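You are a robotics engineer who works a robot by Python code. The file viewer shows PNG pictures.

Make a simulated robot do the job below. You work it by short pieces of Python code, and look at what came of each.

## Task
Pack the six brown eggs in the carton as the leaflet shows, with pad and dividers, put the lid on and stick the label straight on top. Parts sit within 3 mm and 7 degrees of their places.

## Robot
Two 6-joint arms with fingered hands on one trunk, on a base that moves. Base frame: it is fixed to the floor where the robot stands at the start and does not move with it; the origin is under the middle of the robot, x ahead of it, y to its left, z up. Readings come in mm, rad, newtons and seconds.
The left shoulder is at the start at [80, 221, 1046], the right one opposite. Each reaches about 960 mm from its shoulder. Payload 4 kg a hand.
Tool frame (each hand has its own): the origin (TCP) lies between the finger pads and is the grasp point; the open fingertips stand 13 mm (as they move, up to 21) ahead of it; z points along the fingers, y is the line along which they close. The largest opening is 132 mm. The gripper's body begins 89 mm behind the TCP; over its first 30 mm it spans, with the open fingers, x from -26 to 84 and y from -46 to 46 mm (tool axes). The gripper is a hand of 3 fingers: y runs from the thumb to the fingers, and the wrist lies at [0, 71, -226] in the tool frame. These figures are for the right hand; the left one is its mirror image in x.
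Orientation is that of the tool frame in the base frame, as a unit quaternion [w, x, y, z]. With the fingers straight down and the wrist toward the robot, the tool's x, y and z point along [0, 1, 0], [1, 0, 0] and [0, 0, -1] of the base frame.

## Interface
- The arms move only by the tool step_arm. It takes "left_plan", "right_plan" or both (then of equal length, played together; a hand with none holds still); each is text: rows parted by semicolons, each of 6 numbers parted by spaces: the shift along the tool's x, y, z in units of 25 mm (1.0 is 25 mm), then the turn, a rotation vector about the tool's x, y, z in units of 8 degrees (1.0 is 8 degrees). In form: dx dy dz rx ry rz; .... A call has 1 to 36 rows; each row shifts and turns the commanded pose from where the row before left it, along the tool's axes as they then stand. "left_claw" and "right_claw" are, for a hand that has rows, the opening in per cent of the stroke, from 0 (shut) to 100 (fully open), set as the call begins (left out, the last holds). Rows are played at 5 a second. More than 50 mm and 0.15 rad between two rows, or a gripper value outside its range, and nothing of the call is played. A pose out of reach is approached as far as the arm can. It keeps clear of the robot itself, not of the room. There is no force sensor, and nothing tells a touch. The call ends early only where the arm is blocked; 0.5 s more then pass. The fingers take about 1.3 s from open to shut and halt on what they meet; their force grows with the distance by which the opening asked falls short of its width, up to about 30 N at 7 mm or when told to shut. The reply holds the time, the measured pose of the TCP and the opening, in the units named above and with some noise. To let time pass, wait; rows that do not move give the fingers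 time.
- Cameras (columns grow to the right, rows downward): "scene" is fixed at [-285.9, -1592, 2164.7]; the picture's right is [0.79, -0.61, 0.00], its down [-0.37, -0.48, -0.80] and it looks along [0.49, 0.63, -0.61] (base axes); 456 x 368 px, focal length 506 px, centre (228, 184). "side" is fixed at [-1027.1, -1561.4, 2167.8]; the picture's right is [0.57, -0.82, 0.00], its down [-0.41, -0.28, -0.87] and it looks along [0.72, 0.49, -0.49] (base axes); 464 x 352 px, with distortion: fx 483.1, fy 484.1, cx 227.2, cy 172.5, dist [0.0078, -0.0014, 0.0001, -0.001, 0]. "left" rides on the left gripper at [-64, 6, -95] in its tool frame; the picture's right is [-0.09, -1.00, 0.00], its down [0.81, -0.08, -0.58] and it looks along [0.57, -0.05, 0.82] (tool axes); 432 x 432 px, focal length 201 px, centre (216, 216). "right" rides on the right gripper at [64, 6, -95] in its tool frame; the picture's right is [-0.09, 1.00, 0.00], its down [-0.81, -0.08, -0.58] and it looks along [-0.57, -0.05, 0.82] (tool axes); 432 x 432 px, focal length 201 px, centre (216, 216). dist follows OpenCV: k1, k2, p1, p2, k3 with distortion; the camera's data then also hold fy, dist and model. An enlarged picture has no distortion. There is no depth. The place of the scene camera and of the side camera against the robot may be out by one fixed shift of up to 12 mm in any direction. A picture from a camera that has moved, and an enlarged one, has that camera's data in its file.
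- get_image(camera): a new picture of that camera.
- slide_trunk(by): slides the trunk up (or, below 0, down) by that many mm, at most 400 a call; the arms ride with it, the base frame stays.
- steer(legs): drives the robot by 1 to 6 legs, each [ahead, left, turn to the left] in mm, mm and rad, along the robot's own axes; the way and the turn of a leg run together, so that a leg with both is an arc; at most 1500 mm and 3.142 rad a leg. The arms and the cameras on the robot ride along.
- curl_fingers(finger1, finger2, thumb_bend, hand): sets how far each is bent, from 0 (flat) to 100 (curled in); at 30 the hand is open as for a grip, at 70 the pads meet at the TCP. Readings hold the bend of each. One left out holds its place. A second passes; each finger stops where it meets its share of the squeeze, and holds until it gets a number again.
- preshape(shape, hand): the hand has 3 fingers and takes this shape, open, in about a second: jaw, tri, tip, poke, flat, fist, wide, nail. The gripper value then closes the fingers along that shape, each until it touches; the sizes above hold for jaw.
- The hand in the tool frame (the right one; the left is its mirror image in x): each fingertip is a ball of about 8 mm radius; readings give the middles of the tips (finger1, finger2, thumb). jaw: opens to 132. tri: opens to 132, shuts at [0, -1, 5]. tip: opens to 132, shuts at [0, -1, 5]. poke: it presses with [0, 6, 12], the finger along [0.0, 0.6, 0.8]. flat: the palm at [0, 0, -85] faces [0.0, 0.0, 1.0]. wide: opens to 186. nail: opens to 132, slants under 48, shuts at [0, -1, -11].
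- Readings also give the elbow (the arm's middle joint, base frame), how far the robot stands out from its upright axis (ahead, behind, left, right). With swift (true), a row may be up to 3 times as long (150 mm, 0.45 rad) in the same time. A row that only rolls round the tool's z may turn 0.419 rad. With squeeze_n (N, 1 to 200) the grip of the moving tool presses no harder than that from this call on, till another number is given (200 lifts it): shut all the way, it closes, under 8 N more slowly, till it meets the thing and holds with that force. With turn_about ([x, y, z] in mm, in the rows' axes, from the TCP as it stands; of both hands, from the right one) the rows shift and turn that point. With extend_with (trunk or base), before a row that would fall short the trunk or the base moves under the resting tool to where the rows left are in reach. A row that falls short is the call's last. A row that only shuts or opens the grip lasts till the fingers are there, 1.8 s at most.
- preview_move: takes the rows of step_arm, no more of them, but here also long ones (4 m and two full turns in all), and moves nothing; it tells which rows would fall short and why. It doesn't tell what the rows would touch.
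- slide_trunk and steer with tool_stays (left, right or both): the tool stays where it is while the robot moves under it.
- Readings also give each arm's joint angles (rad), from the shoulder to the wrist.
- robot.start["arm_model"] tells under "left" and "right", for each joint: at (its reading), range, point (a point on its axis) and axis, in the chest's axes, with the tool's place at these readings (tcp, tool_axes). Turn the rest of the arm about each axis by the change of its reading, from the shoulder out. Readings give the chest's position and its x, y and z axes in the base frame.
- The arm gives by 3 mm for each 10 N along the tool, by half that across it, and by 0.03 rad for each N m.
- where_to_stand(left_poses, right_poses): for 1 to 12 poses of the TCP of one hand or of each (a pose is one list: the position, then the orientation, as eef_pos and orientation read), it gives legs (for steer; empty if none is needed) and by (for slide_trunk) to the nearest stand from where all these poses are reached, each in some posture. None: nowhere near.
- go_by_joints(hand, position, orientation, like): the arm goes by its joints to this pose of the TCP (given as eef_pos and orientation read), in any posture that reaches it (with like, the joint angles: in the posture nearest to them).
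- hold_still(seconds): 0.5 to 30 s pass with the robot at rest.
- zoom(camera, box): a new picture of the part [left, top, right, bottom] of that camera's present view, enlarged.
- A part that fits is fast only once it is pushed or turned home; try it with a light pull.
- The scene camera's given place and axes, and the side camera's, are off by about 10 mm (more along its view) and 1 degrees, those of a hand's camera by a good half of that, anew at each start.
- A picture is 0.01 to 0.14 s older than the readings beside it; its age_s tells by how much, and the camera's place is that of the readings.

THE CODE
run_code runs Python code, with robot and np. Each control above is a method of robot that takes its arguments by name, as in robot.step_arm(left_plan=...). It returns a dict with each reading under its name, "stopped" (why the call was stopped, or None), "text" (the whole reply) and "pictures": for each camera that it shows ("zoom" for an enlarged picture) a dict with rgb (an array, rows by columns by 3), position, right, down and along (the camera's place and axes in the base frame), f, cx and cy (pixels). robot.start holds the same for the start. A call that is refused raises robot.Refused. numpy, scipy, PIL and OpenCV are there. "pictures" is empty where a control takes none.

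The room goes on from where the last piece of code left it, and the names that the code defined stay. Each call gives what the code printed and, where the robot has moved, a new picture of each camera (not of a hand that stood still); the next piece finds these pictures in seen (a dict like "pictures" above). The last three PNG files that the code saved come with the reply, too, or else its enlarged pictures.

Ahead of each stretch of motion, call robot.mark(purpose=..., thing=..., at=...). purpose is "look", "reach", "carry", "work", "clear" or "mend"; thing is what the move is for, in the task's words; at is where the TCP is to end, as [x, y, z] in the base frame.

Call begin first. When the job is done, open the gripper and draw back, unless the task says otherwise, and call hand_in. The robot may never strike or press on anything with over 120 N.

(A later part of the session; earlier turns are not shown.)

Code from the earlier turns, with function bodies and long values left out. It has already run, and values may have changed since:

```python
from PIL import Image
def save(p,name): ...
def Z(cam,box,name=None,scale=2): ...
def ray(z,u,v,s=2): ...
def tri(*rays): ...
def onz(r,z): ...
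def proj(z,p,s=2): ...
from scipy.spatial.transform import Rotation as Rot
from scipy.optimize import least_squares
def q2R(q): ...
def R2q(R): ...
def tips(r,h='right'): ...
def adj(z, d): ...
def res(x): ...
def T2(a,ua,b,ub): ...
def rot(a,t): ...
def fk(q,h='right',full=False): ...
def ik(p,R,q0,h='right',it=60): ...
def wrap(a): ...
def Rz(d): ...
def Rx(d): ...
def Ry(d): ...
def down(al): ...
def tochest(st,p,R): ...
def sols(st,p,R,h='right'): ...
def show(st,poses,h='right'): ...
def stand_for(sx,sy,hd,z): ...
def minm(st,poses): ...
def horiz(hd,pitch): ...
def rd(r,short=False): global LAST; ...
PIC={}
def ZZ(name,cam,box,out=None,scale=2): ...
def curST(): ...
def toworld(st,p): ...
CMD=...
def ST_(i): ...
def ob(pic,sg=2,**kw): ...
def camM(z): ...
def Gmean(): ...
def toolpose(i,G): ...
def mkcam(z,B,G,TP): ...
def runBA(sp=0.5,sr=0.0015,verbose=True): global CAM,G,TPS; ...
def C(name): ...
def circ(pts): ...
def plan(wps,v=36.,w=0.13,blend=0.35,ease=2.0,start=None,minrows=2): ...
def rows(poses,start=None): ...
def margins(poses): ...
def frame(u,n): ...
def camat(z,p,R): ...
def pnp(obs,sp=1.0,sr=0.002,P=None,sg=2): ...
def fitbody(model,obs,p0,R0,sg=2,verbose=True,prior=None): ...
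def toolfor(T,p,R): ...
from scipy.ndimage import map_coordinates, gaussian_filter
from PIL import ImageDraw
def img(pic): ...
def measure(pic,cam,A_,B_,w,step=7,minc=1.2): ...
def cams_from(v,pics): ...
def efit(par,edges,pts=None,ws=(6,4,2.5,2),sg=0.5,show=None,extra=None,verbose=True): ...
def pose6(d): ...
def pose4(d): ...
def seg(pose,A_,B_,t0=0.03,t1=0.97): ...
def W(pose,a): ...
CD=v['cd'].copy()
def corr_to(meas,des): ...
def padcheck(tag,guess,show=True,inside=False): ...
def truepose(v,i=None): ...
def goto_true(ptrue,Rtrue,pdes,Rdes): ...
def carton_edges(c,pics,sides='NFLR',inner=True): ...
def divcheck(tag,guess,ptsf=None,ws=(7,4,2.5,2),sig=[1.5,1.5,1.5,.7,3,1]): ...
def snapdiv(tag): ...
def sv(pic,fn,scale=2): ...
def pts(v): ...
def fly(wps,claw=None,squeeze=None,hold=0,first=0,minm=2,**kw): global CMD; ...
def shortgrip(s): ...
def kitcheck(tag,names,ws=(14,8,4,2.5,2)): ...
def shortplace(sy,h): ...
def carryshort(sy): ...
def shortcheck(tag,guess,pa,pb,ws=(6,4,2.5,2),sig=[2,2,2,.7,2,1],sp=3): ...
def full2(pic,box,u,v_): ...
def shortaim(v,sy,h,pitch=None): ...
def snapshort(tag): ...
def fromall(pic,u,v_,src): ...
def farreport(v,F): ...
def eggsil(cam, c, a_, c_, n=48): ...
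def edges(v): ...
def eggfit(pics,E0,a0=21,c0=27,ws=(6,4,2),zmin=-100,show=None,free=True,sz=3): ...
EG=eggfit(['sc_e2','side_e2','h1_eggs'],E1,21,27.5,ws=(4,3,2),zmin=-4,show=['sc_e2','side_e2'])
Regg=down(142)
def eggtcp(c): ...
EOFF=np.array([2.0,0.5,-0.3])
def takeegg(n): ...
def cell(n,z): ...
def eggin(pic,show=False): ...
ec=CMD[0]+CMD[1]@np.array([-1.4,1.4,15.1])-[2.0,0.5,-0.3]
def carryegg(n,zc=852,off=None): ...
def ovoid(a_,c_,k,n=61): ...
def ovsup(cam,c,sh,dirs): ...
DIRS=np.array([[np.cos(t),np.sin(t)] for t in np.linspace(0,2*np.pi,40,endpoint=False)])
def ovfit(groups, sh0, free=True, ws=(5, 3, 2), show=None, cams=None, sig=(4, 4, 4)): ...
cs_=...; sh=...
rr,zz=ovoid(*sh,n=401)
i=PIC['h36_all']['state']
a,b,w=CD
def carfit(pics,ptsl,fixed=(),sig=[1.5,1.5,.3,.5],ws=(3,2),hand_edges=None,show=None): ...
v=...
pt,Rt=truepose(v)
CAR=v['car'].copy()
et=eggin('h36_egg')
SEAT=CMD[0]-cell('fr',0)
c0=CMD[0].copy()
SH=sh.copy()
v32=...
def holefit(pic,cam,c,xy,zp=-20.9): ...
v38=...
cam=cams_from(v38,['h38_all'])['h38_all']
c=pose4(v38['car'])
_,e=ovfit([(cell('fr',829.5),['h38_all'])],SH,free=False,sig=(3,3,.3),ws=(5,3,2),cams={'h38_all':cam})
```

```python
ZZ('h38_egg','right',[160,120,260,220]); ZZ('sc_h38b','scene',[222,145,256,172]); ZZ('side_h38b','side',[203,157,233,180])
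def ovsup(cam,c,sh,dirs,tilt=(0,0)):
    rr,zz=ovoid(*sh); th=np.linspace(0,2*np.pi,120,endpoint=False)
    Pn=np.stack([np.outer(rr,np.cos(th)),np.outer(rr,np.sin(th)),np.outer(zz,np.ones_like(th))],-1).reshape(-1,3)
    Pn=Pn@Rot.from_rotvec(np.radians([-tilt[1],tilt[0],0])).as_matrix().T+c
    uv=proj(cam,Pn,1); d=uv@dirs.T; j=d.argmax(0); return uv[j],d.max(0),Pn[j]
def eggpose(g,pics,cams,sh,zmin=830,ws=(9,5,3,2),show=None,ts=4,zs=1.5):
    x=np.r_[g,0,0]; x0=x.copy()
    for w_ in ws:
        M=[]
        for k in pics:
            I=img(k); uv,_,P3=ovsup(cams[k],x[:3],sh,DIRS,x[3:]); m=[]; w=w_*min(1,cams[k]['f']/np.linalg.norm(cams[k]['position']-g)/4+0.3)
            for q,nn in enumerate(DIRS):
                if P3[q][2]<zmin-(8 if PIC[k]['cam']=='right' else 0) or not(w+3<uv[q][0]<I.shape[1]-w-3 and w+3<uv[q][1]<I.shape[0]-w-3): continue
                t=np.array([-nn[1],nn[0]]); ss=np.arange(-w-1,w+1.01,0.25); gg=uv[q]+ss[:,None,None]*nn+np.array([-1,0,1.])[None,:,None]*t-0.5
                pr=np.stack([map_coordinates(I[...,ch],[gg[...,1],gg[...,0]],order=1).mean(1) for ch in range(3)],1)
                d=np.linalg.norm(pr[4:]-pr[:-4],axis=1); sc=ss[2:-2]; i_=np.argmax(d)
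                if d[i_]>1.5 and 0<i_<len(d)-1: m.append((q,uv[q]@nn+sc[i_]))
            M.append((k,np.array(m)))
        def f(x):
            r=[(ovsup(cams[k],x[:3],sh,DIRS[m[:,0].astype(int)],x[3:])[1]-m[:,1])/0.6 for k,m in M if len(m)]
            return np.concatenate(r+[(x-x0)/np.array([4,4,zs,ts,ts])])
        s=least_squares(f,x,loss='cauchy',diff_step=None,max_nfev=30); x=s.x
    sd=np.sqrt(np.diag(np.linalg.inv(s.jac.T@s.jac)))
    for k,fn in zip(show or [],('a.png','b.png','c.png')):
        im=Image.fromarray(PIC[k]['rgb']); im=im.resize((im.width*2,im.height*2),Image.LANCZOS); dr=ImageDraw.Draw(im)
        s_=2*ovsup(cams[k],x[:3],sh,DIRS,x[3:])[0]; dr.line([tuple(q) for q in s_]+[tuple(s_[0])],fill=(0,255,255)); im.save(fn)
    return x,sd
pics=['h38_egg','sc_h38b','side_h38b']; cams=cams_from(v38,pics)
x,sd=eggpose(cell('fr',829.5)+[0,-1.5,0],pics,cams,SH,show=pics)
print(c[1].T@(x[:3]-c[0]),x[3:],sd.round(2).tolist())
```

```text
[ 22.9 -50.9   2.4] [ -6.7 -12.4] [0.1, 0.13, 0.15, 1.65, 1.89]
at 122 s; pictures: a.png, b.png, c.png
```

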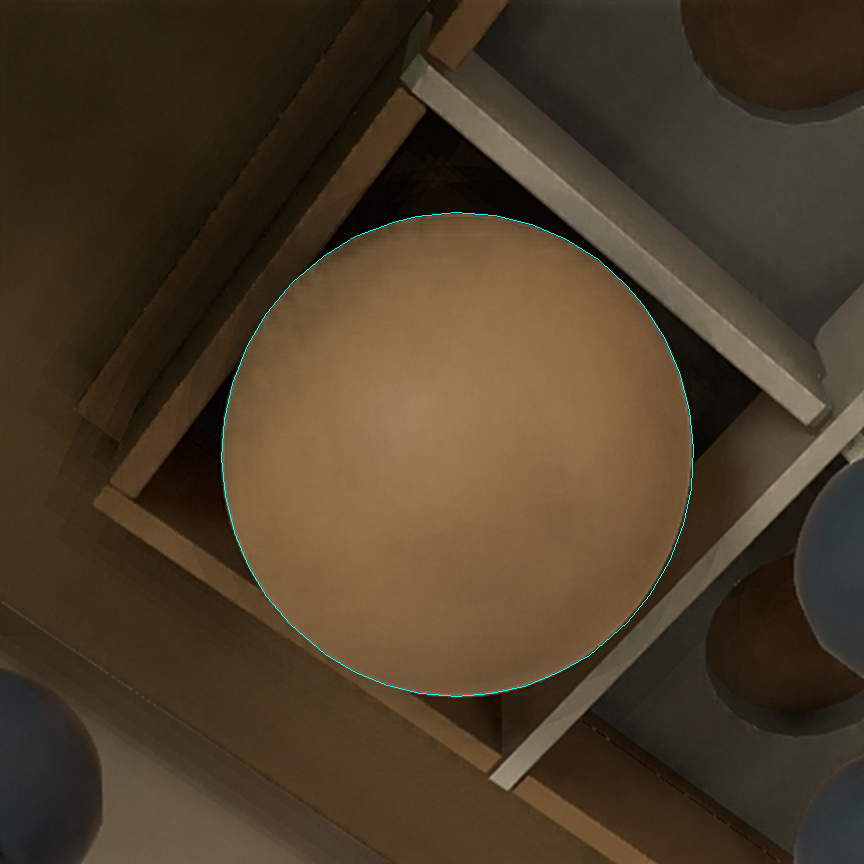

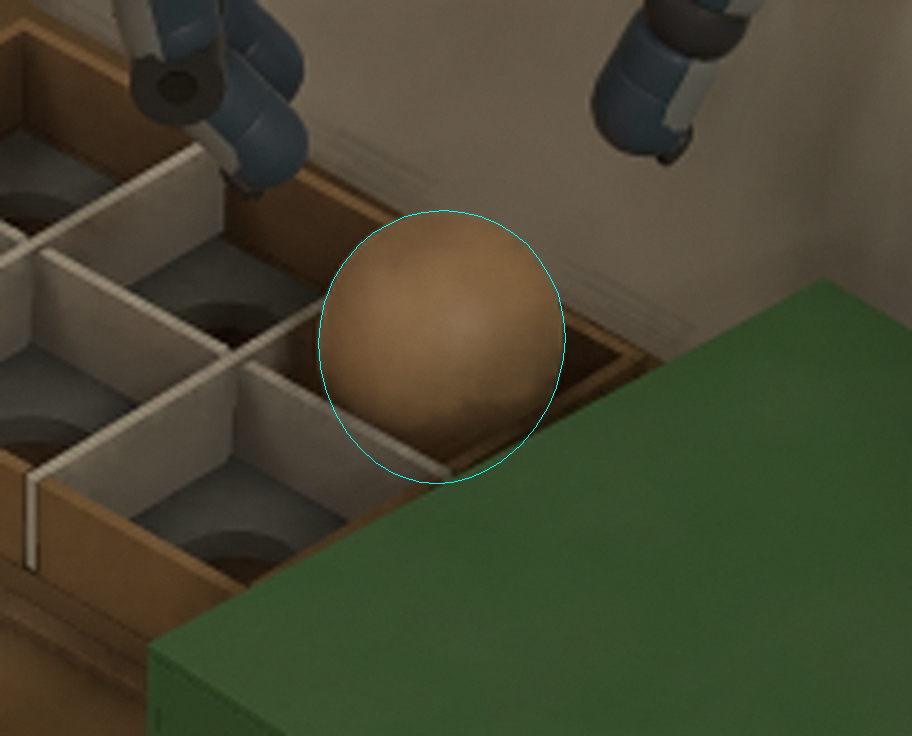

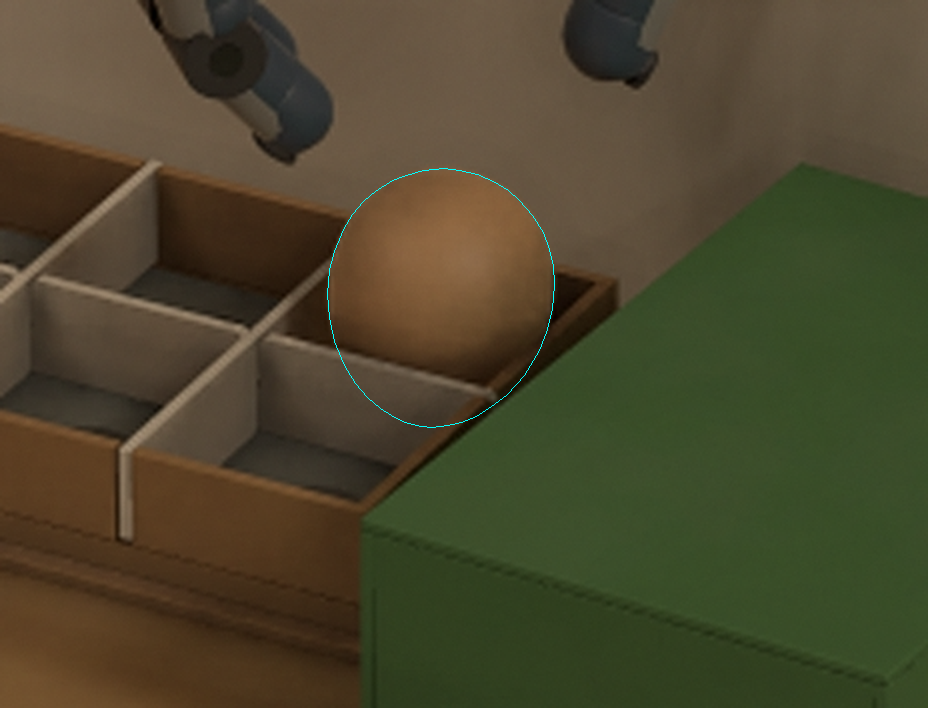

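```python
import inspect
z=ZZ('e1s','scene',[200,130,260,178],'a.png'); z=ZZ('e1r','right',[110,100,330,320],'b.png'); z=ZZ('e1d','side',[182,142,242,188],'c.png')
```

```text
at 122 s; pictures: a.png, b.png, c.png
```

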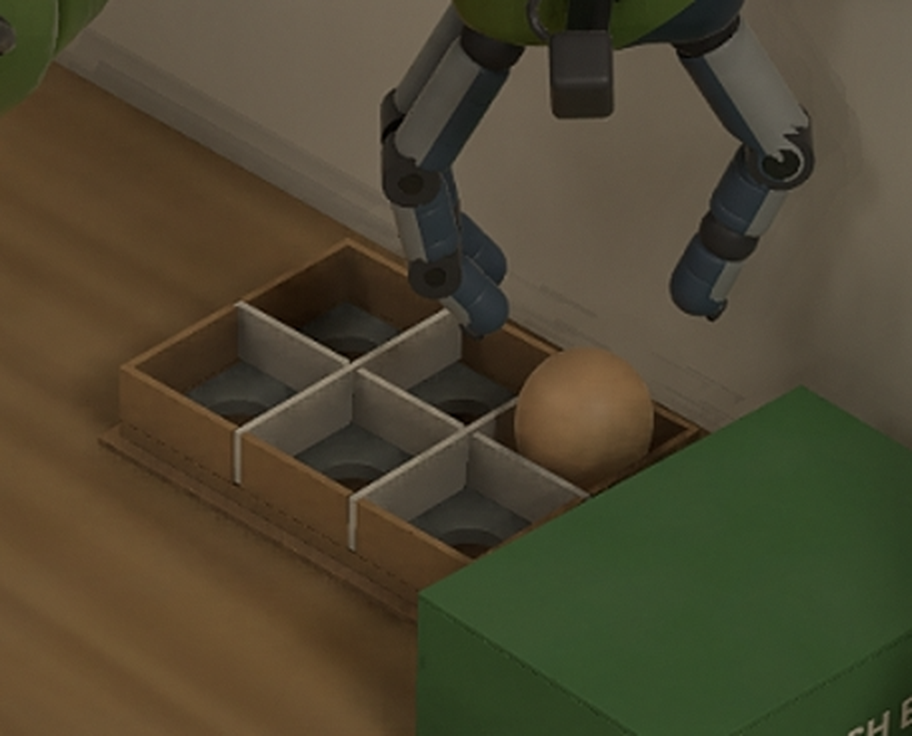

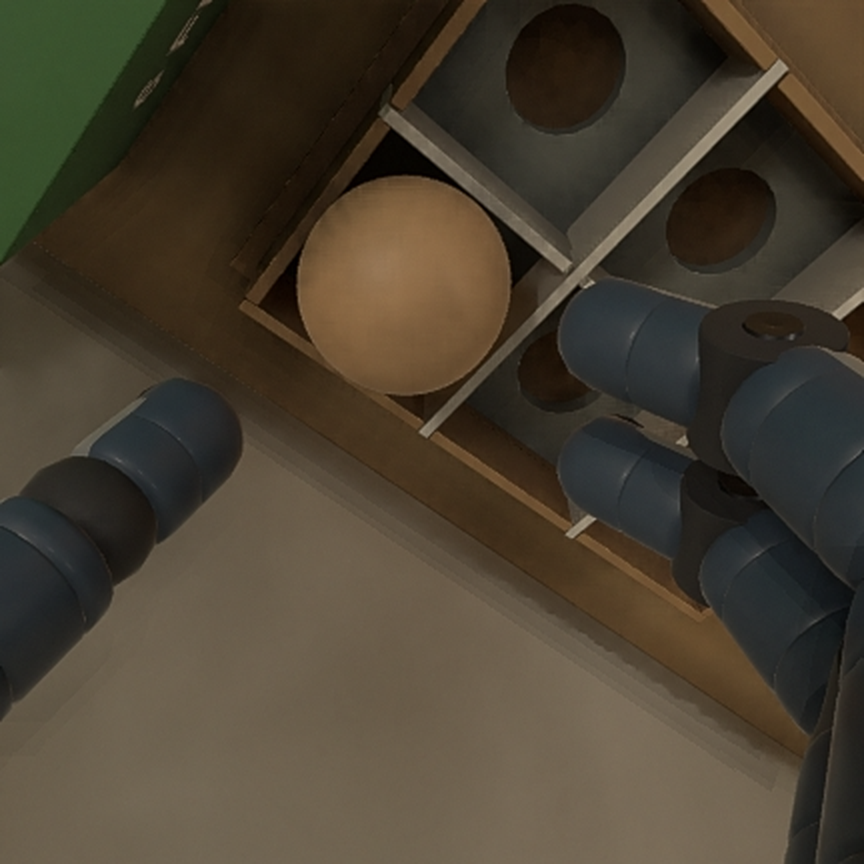

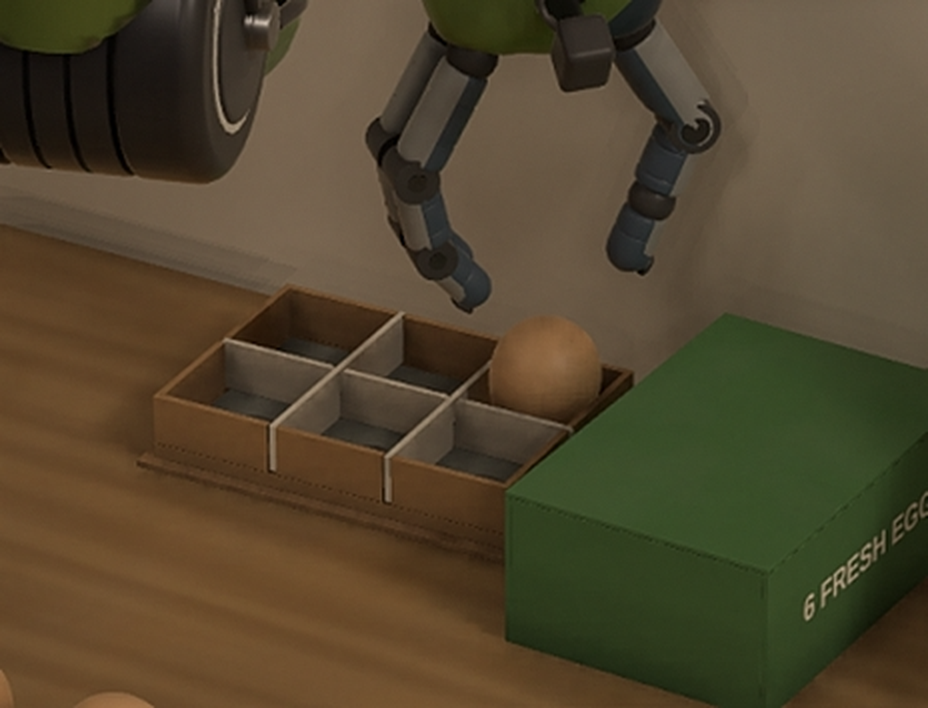

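```python
def toegg(n):
    pg=eggtcp(EG[n])+EOFF
    robot.mark(purpose='reach',thing='brown egg',at=[round(float(v),1) for v in pg])
    c0=CMD[0].copy(); ux=Rz(CAR[3])[:,0]
    a_=c0.copy(); a_[2]=892; a_=a_-ux*(a_[0]-800)
    hi=pg.copy(); hi[2]=892
    return fly([(a_,Regg),(hi,Regg),(pg+[0,0,26],Regg,14)])
r=toegg('fm')
z=ZZ('e2h','right',[110,100,330,320],'a.png')
i=PIC['e2h']['state']; TPS[i]=(CMD[0].copy(),CMD[1].copy())
e=eggfit(['e2h'],{'e':EG['fm']},21,23.1,ws=(12,6,3,2),free=False,sz=0.5,show=['e2h'])['e']; print(e,EG['fm'],EG['fm']+EOFF)
```

```text
t 125.2 stopped None p [641.0, -199.3, 880.1] alpha 142.1 z [-0.002, -0.001, -1.0] w 48.2
 q [-32.0, -32.0, 0.0, 116.0, -40.0, -86.0, -85.0] tips [[12.6, 31.1, 5.1], [-12.5, 31.7, 5.0], [-0.6, -32.2, 3.8]] bend [56.0, 56.0, 55.0] chest [332.3, -112.1, 1519.4] base [330.9, -111.8, 0.363]
 err [-0.2  0.9  1.5] [-0.05, 0.1, 0.05] rows 12 margin (29, 4)
a,c [21.0, 23.1] n 45 med 0.09268533807288994
[ 639.6 -199.7  836.8] [ 638.5 -200.2  838.2] [ 640.5 -199.7  837.9]
at 125 s; pictures: scene, right, side, a.png
```

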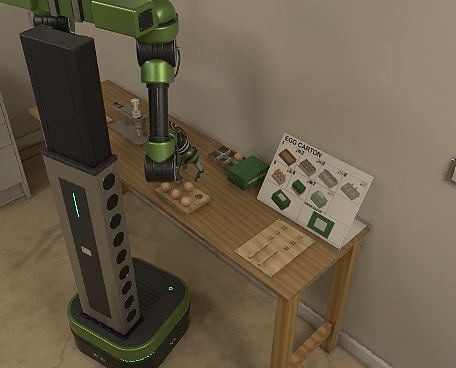

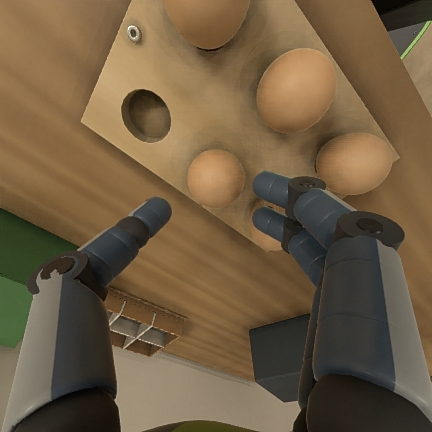

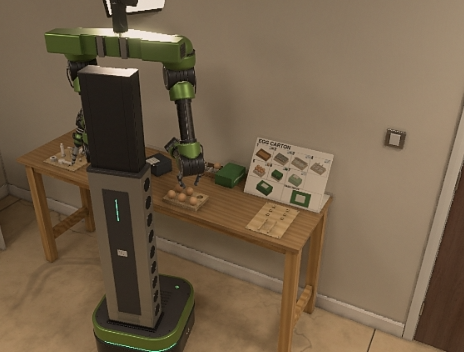

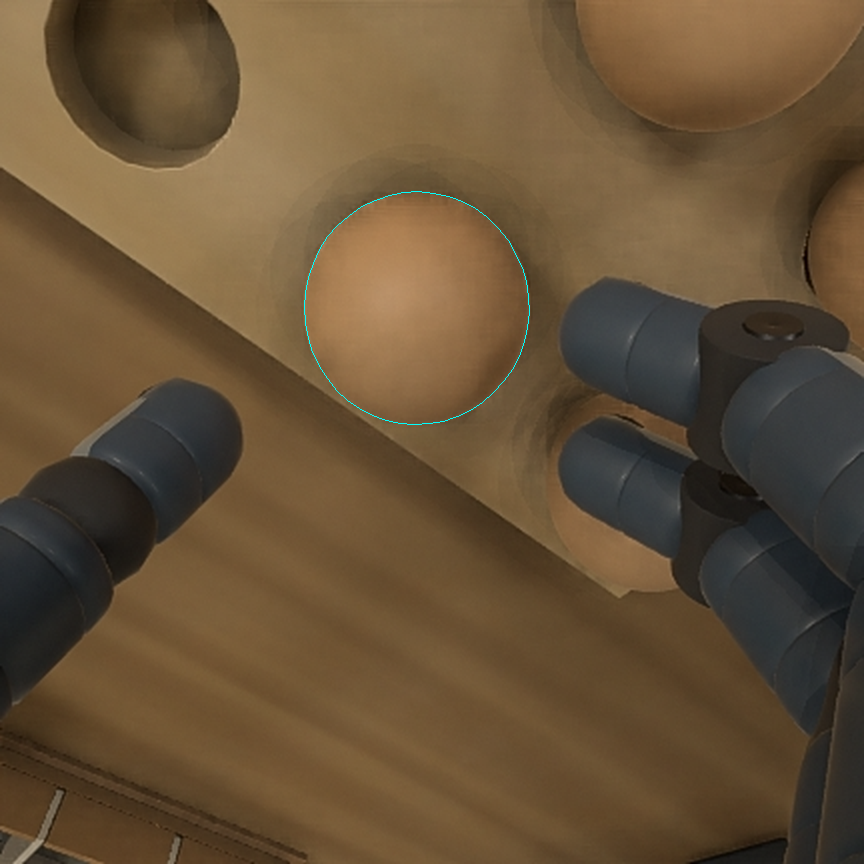

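```python
r=takeegg('fm')
z=ZZ('e2g','right',[120,110,310,300]); t=eggin('e2g',True)
```

```text
t 126.5 stopped None p [641.1, -198.4, 853.1] alpha 142.1 z [-0.002, -0.001, -1.0] w 48.2
 q [-32.0, -31.0, 0.0, 111.0, -40.0, -83.0, -82.0] tips [[12.6, 31.1, 5.1], [-12.5, 31.7, 5.0], [-0.6, -32.2, 3.8]] bend [56.0, 56.0, 55.0] chest [332.4, -112.0, 1519.4] base [330.9, -111.8, 0.363]
 err [-0.1  1.8  0.5] [-0.05, 0.1, 0.05] rows 5 margin (30, 4)
t 127.8 stopped None p [641.0, -198.7, 852.7] alpha 142.1 z [-0.002, -0.001, -1.0] w 31.5
 q [-32.0, -31.0, 0.0, 111.0, -40.0, -83.0, -82.0] tips [[12.4, 23.4, 5.1], [-12.5, 22.9, 5.4], [-0.3, -24.9, 4.1]] bend [60.0, 61.0, 60.0] chest [332.4, -112.1, 1519.4] base [330.9, -111.8, 0.363]
 err [-0.2  1.5  0.1] [-0.05, 0.1, 0.05] rows 1 margin (33, 4)
a,c [21.0, 23.1] n 43 med 0.08438776993126278
egg in tool [-0.5  0.3 14.7]
at 128 s; pictures: scene, right, side, a.png
```

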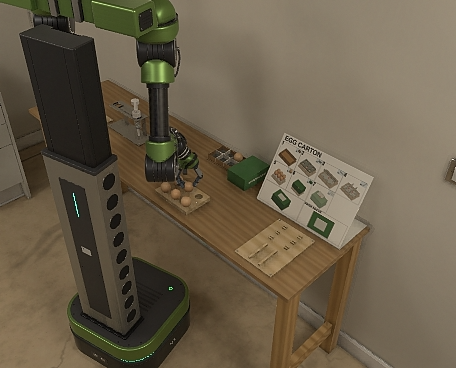

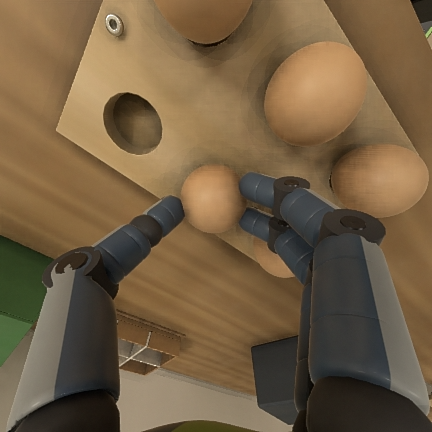

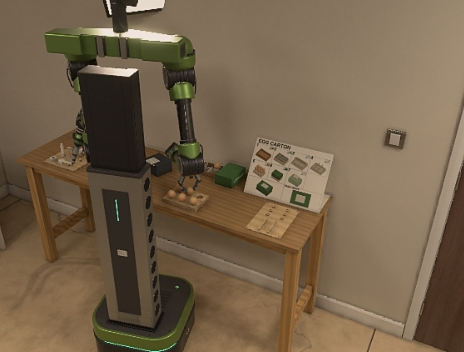

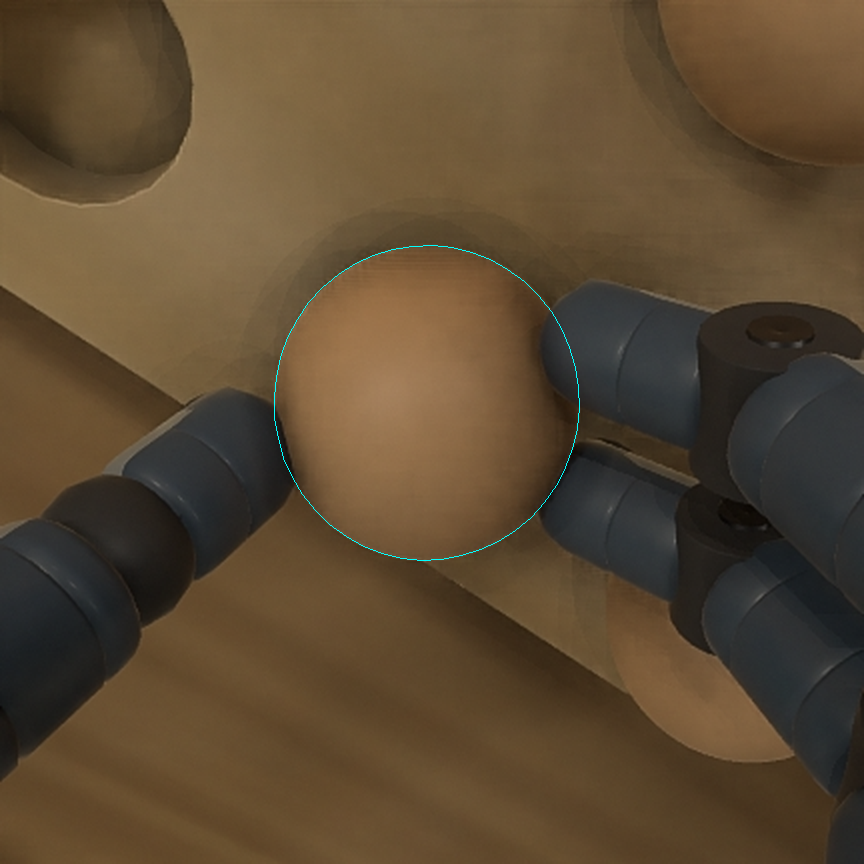

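```python
ET=np.array([-0.5,0.3,14.8])
robot.mark(purpose='carry',thing='brown egg',at=[round(float(v),1) for v in cell('fm',848)])
r=carryegg('fm')
z=ZZ('e2c','right',[120,110,310,300]); t=eggin('e2c',True)
z=ZZ('e2w','right',[60,30,380,350],'b.png')
```

```text
t 132.0 stopped None p [942.3, -107.6, 865.0] alpha 142.1 z [-0.002, -0.001, -1.0] w 31.7
 q [-8.0, 13.0, 0.0, 71.0, -39.0, -71.0, -104.0] tips [[12.4, 23.4, 5.1], [-12.5, 22.9, 5.4], [0.1, -23.6, 3.8]] bend [61.0, 61.0, 60.0] chest [333.5, -110.1, 1520.8] base [330.9, -111.8, 0.363]
 err [-0.8 -0.  -1.8] [-0.05, 0.1, 0.05] rows 18 margin (30, 4)
a,c [21.0, 23.1] n 43 med 0.06768886368772335
egg in tool [-0.5  0.2 14.7]
at 132 s; pictures: scene, right, side, a.png, b.png
```

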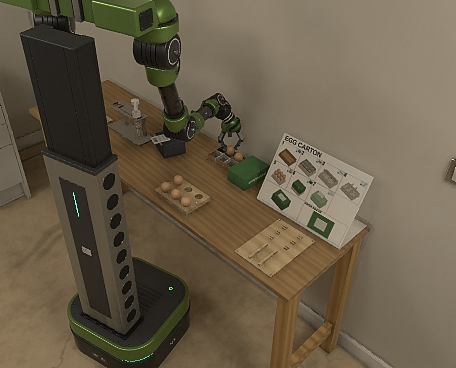

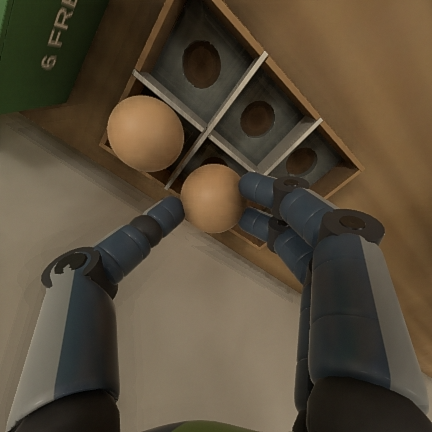

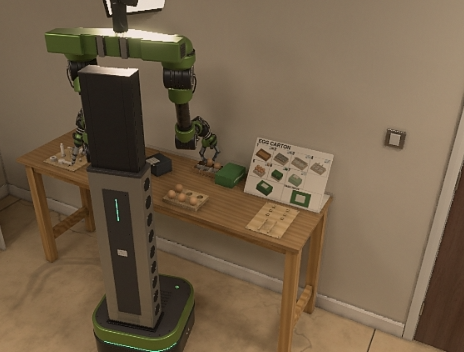

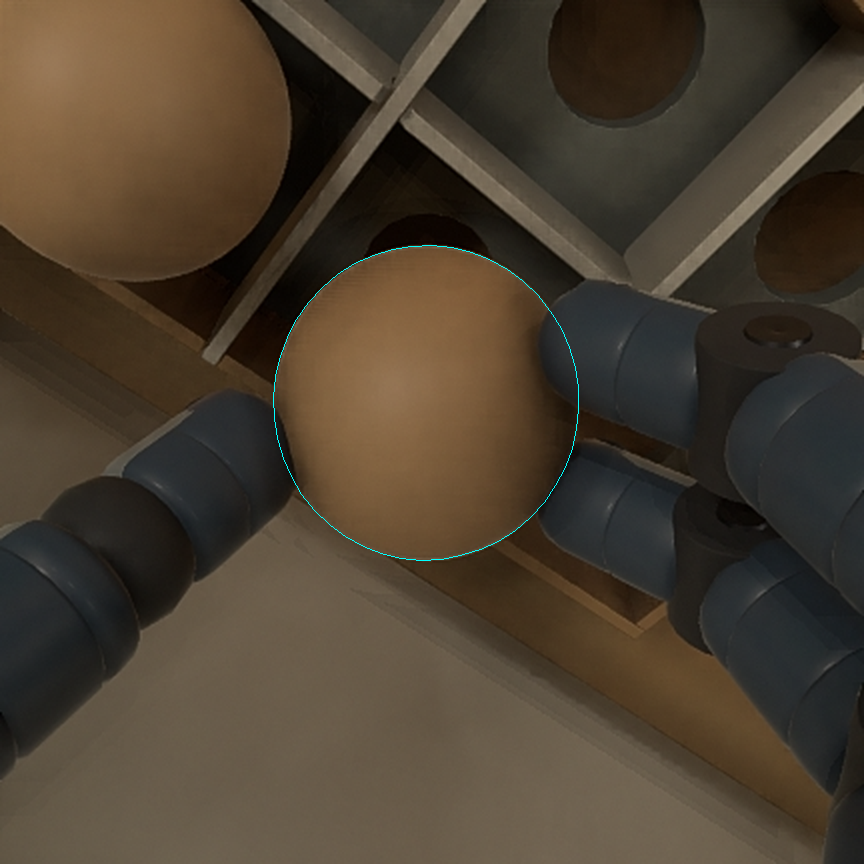

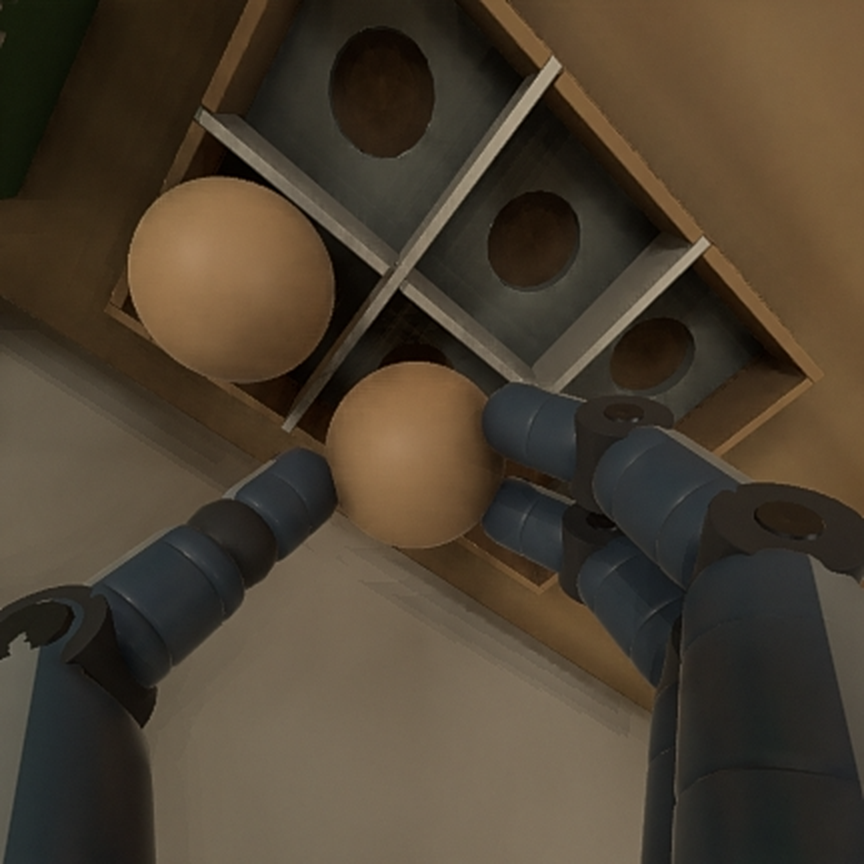

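```python
def relfit(pic,segs,show=True,ws=(6,3,2)):
    """carton fixed at CAR, hand pose free -> true hand pose"""
    i=PIC[pic]['state']; c=pose4(CAR); p0,R0=toolpose(i,G)
    d0=np.r_[0,0,0,CMD[0]+[-.7,-1,0]-p0]
    def edges(v): return [(pic,)+seg(c,*s) for s in segs]
    v=efit({'st%d'%i:(d0,[.1,.1,.15,2,2,1.])},edges,None,ws=ws,show=[pic] if show else None)
    return truepose(v,i)
NO=((-a,-b,0),(-a,b,0)); NI=((-a+w,-b,0),(-a+w,b,0)); FO=((a,-b,0),(a,b,0)); FI=((a-w,-b,0),(a-w,b,0))
RO=((-a,-b,0),(a,-b,0)); RI=((-a,-b+w,0),(a,-b+w,0)); LO=((-a,b,0),(a,b,0)); LI=((-a,b-w,0),(a,b-w,0))
segs=[NO+(0.2,0.3),NO+(0.37,0.63),NO+(0.7,0.96),NI+(0.37,0.63),NI+(0.7,0.96),RO+(0.15,0.44),RI+(0.15,0.44),RO+(0.85,0.98),LO+(0.03,0.3),LI+(0.05,0.3),FO+(0.01,0.08),FO+(0.7,0.98),FI+(0.7,0.95)]
p,R=relfit('e2w',segs)
c=pose4(CAR)
print('true-cmd',p-CMD[0]); e=p+R@t; print('egg in carton',c[1].T@(e-c[0]))
TPS[PIC['e2w']['state']]=(p,R)
for xy in [(-24.2,-48.4),(-24.2,0),(-24.2,48.4)]: print(holefit('e2w',C('e2w'),c,xy))
```

```text
st53 [-0.08, -0.06, -0.07, 0.05, 1.44, 3.45] +- [0.14, 0.12, 0.07, 0.1, 0.18, 0.18]
  edges [0.05, -0.09, -0.47, 0.36, 0.15, 0.09, -0.08, 0.2, -0.1, None, -0.8, -1.16, 2.67]
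true-cmd [-0.8  0.7  1.8]
egg in carton [24.6  1.5 24.4]
[-24.1 -48.3]
[-24.2   1.3]
[-24.4  50.9]
at 132 s; pictures: a.png
```

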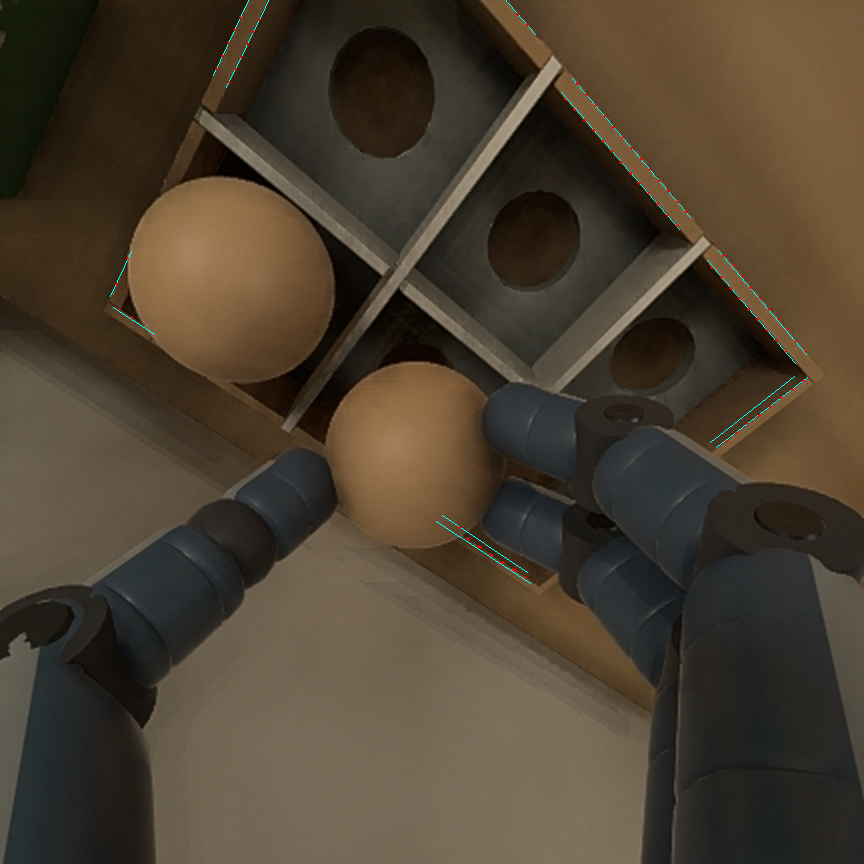

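```python
def relfit(pic,segs,ptsl=None,show=True,ws=(2,1.5)):
    i=PIC[pic]['state']; c=pose4(CAR); p0,R0=toolpose(i,G)
    d0=np.r_[0,0,0,CMD[0]+[-.7,-1,0]-p0]
    def edges(v): return [(pic,)+seg(c,*s) for s in segs]
    def pts(v): return [(pic,W(c,x),np.array(uv,float),1.5) for x,uv in ptsl]
    v=efit({'st%d'%i:(d0,[.1,.1,.15,2,2,1.5])},edges,pts if ptsl else None,ws=ws,show=[pic] if show else None)
    return truepose(v,i)
p,R=relfit('e2w',segs,[((a,-b,0),(105,311)),((-a,b,0),(823,377)),((a,b,0),(541,592))])
print('true-cmd',p-CMD[0]); e=p+R@t; print('egg in carton',c[1].T@(e-c[0]))
TPS[PIC['e2w']['state']]=(p,R)
for xy in [(-24.2,-48.4),(-24.2,0),(-24.2,48.4)]: print(holefit('e2w',C('e2w'),c,xy))
```

```text
st53 [0.02, 0.01, -0.17, -0.27, 0.45, 0.55] +- [0.09, 0.09, 0.05, 0.08, 0.1, 0.1]
  edges [-0.15, -0.19, -0.3, 0.18, 0.17, -0.03, 0.06, 0.05, -0.05, 0.03, 0.11, -0.06, 0.11]
true-cmd [-1.2 -0.3 -1.1]
egg in carton [24.1  0.6 21.5]
[-24.6 -48.8]
[-24.7  -0.1]
[-24.8  48.6]
at 132 s; pictures: a.png
```

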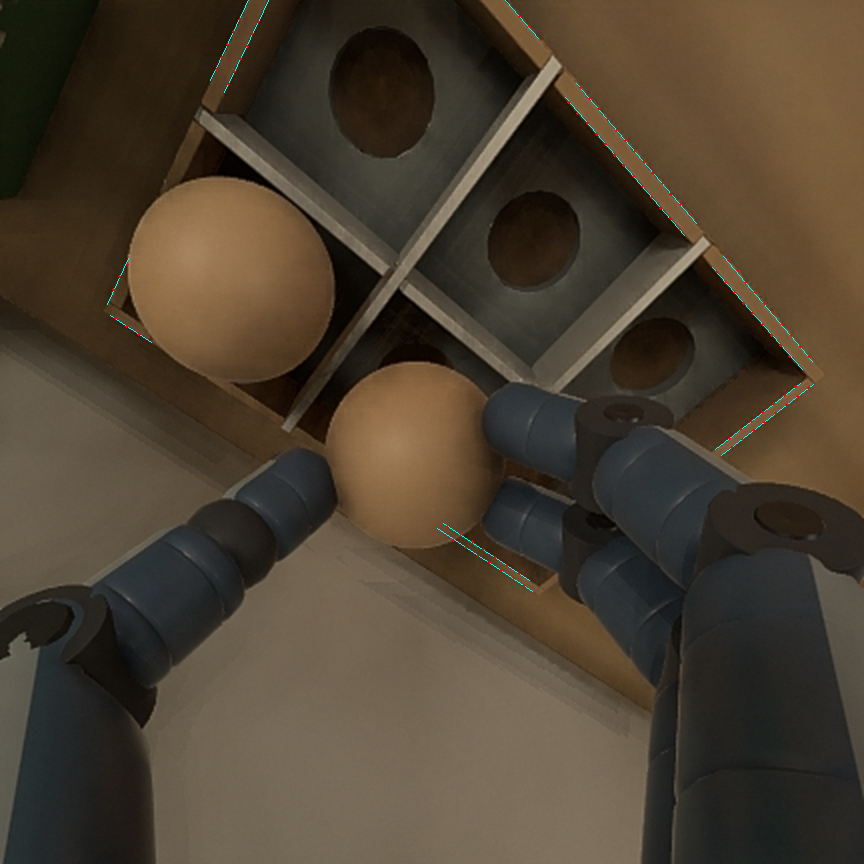

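```python
tg=CMD[0]+c[1]@np.array([-0.3,-0.7,0]); tg[2]=847.8; print(tg-cell('fm',0))
r=fly([(tg+[0,0,5],Regg,10),(tg,Regg,4)])
z=ZZ('e2s','right',[120,110,310,300]); t=eggin('e2s',False)
z=ZZ('e2x','right',[60,30,380,350],'b.png')
```

```text
[  0.7  -0.3 847.8]
t 133.3 stopped None p [944.0, -107.6, 848.9] alpha 142.0 z [0.001, -0.002, -1.0] w 32.2
 q [-8.0, 14.0, 0.0, 67.0, -40.0, -69.0, -102.0] tips [[12.4, 23.4, 5.1], [-12.5, 22.9, 5.4], [-0.8, -23.5, 2.9]] bend [61.0, 61.0, 60.0] chest [332.8, -109.8, 1519.9] base [330.9, -111.8, 0.363]
 err [1.1 0.7 1.1] [-0.1, -0.05, -0.05] rows 5 margin (44, 4)
a,c [21.0, 23.1] n 41 med 0.053715124807673244
egg in tool [-0.2  0.4 13.7]
at 133 s; pictures: scene, right, side, b.png
```

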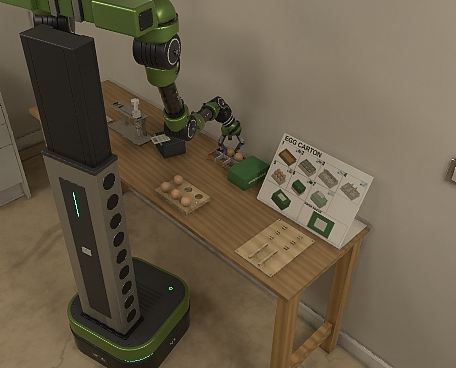

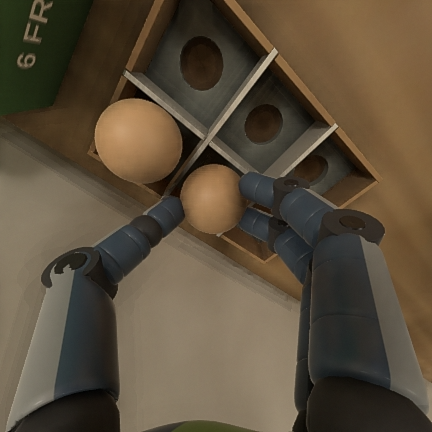

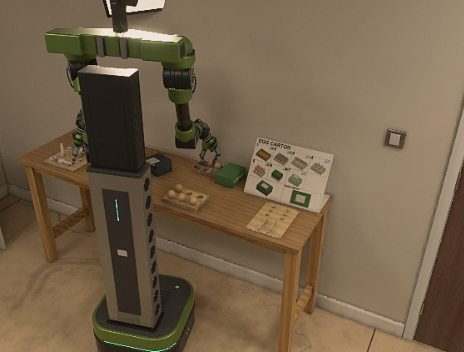

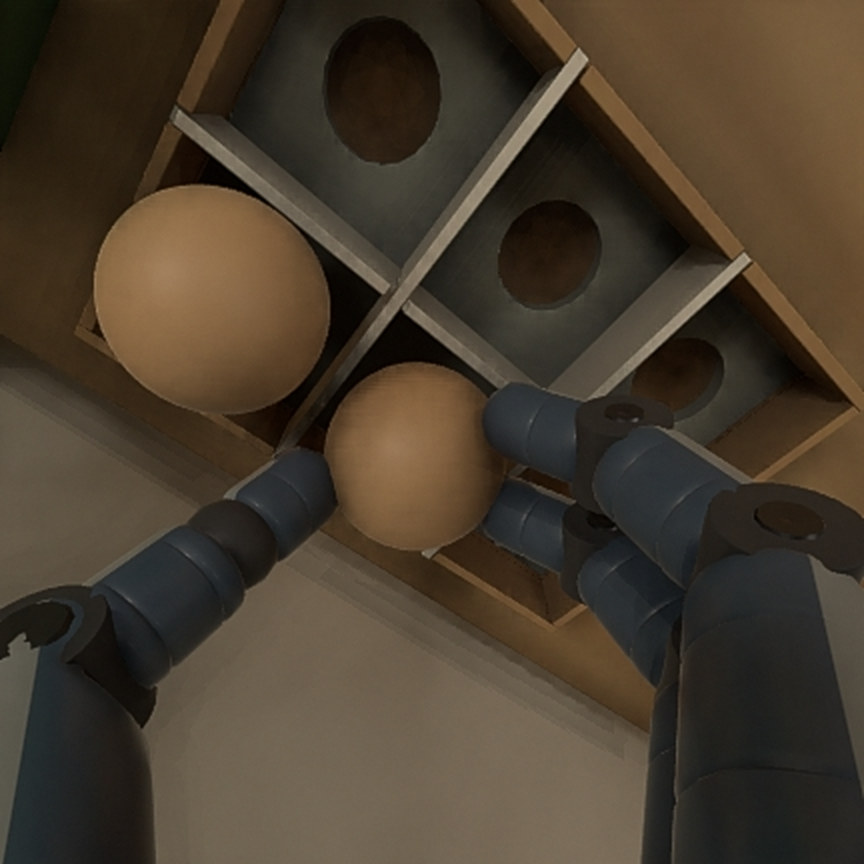

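```python
def release_and_next(n):
    c0=CMD[0].copy(); up=c0.copy(); up[2]=888
    robot.mark(purpose='clear',thing='brown egg',at=[round(float(v),1) for v in up])
    fly([(c0+[0,0,12],Regg,10),(up,Regg,20)],claw=36,first=1)
    if n: return toegg(n)
r=release_and_next('fl')
def checkegg(n,nm):
    z=ZZ(nm,'right',[110,100,330,320])
    i=PIC[nm]['state']; TPS[i]=(CMD[0].copy(),CMD[1].copy())
    e=eggfit([nm],{'e':EG[n]+[1.5,.5,-.3]},21,23.1,ws=(12,6,3,2),free=False,sz=0.05,show=[nm])['e']; print(e,'expected',EG[n]+EOFF); return e
e=checkegg('fl','e3h')
z=ZZ('e2ss','scene',[200,130,260,178],'b.png'); z=ZZ('e2sd','side',[182,142,242,188],'c.png')
```

```text
t 135.8 stopped None p [943.8, -107.7, 887.1] alpha 142.1 z [-0.002, -0.001, -1.0] w 47.9
 q [-8.0, 13.0, 0.0, 75.0, -38.0, -74.0, -107.0] tips [[12.2, 31.8, 5.1], [-12.4, 32.1, 4.5], [0.4, -33.5, 3.8]] bend [56.0, 56.0, 55.0] chest [333.0, -111.3, 1518.6] base [330.9, -111.8, 0.363]
 err [ 0.9  0.6 -0.9] [-0.05, 0.1, 0.05] rows 6 margin (41, 4)
t 138.5 stopped None p [633.0, -134.3, 877.1] alpha 142.0 z [0.001, -0.002, -1.0] w 47.9
 q [-44.0, -24.0, 0.0, 111.0, -39.0, -96.0, -78.0] tips [[12.2, 31.8, 5.1], [-12.4, 32.1, 4.5], [0.4, -33.5, 3.8]] bend [56.0, 56.0, 55.0] chest [332.6, -111.0, 1520.6] base [330.9, -111.8, 0.363]
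 err [-0.9  1.3 -1.5] [-0.1, -0.05, -0.05] rows 12 margin (19, 4)
a,c [21.0, 23.1] n 47 med 0.17301812105783573
[ 632.5 -135.5  837.9] expected [ 633.2 -135.1  837.9]
at 139 s; pictures: scene, right, side, a.png, b.png, c.png
```

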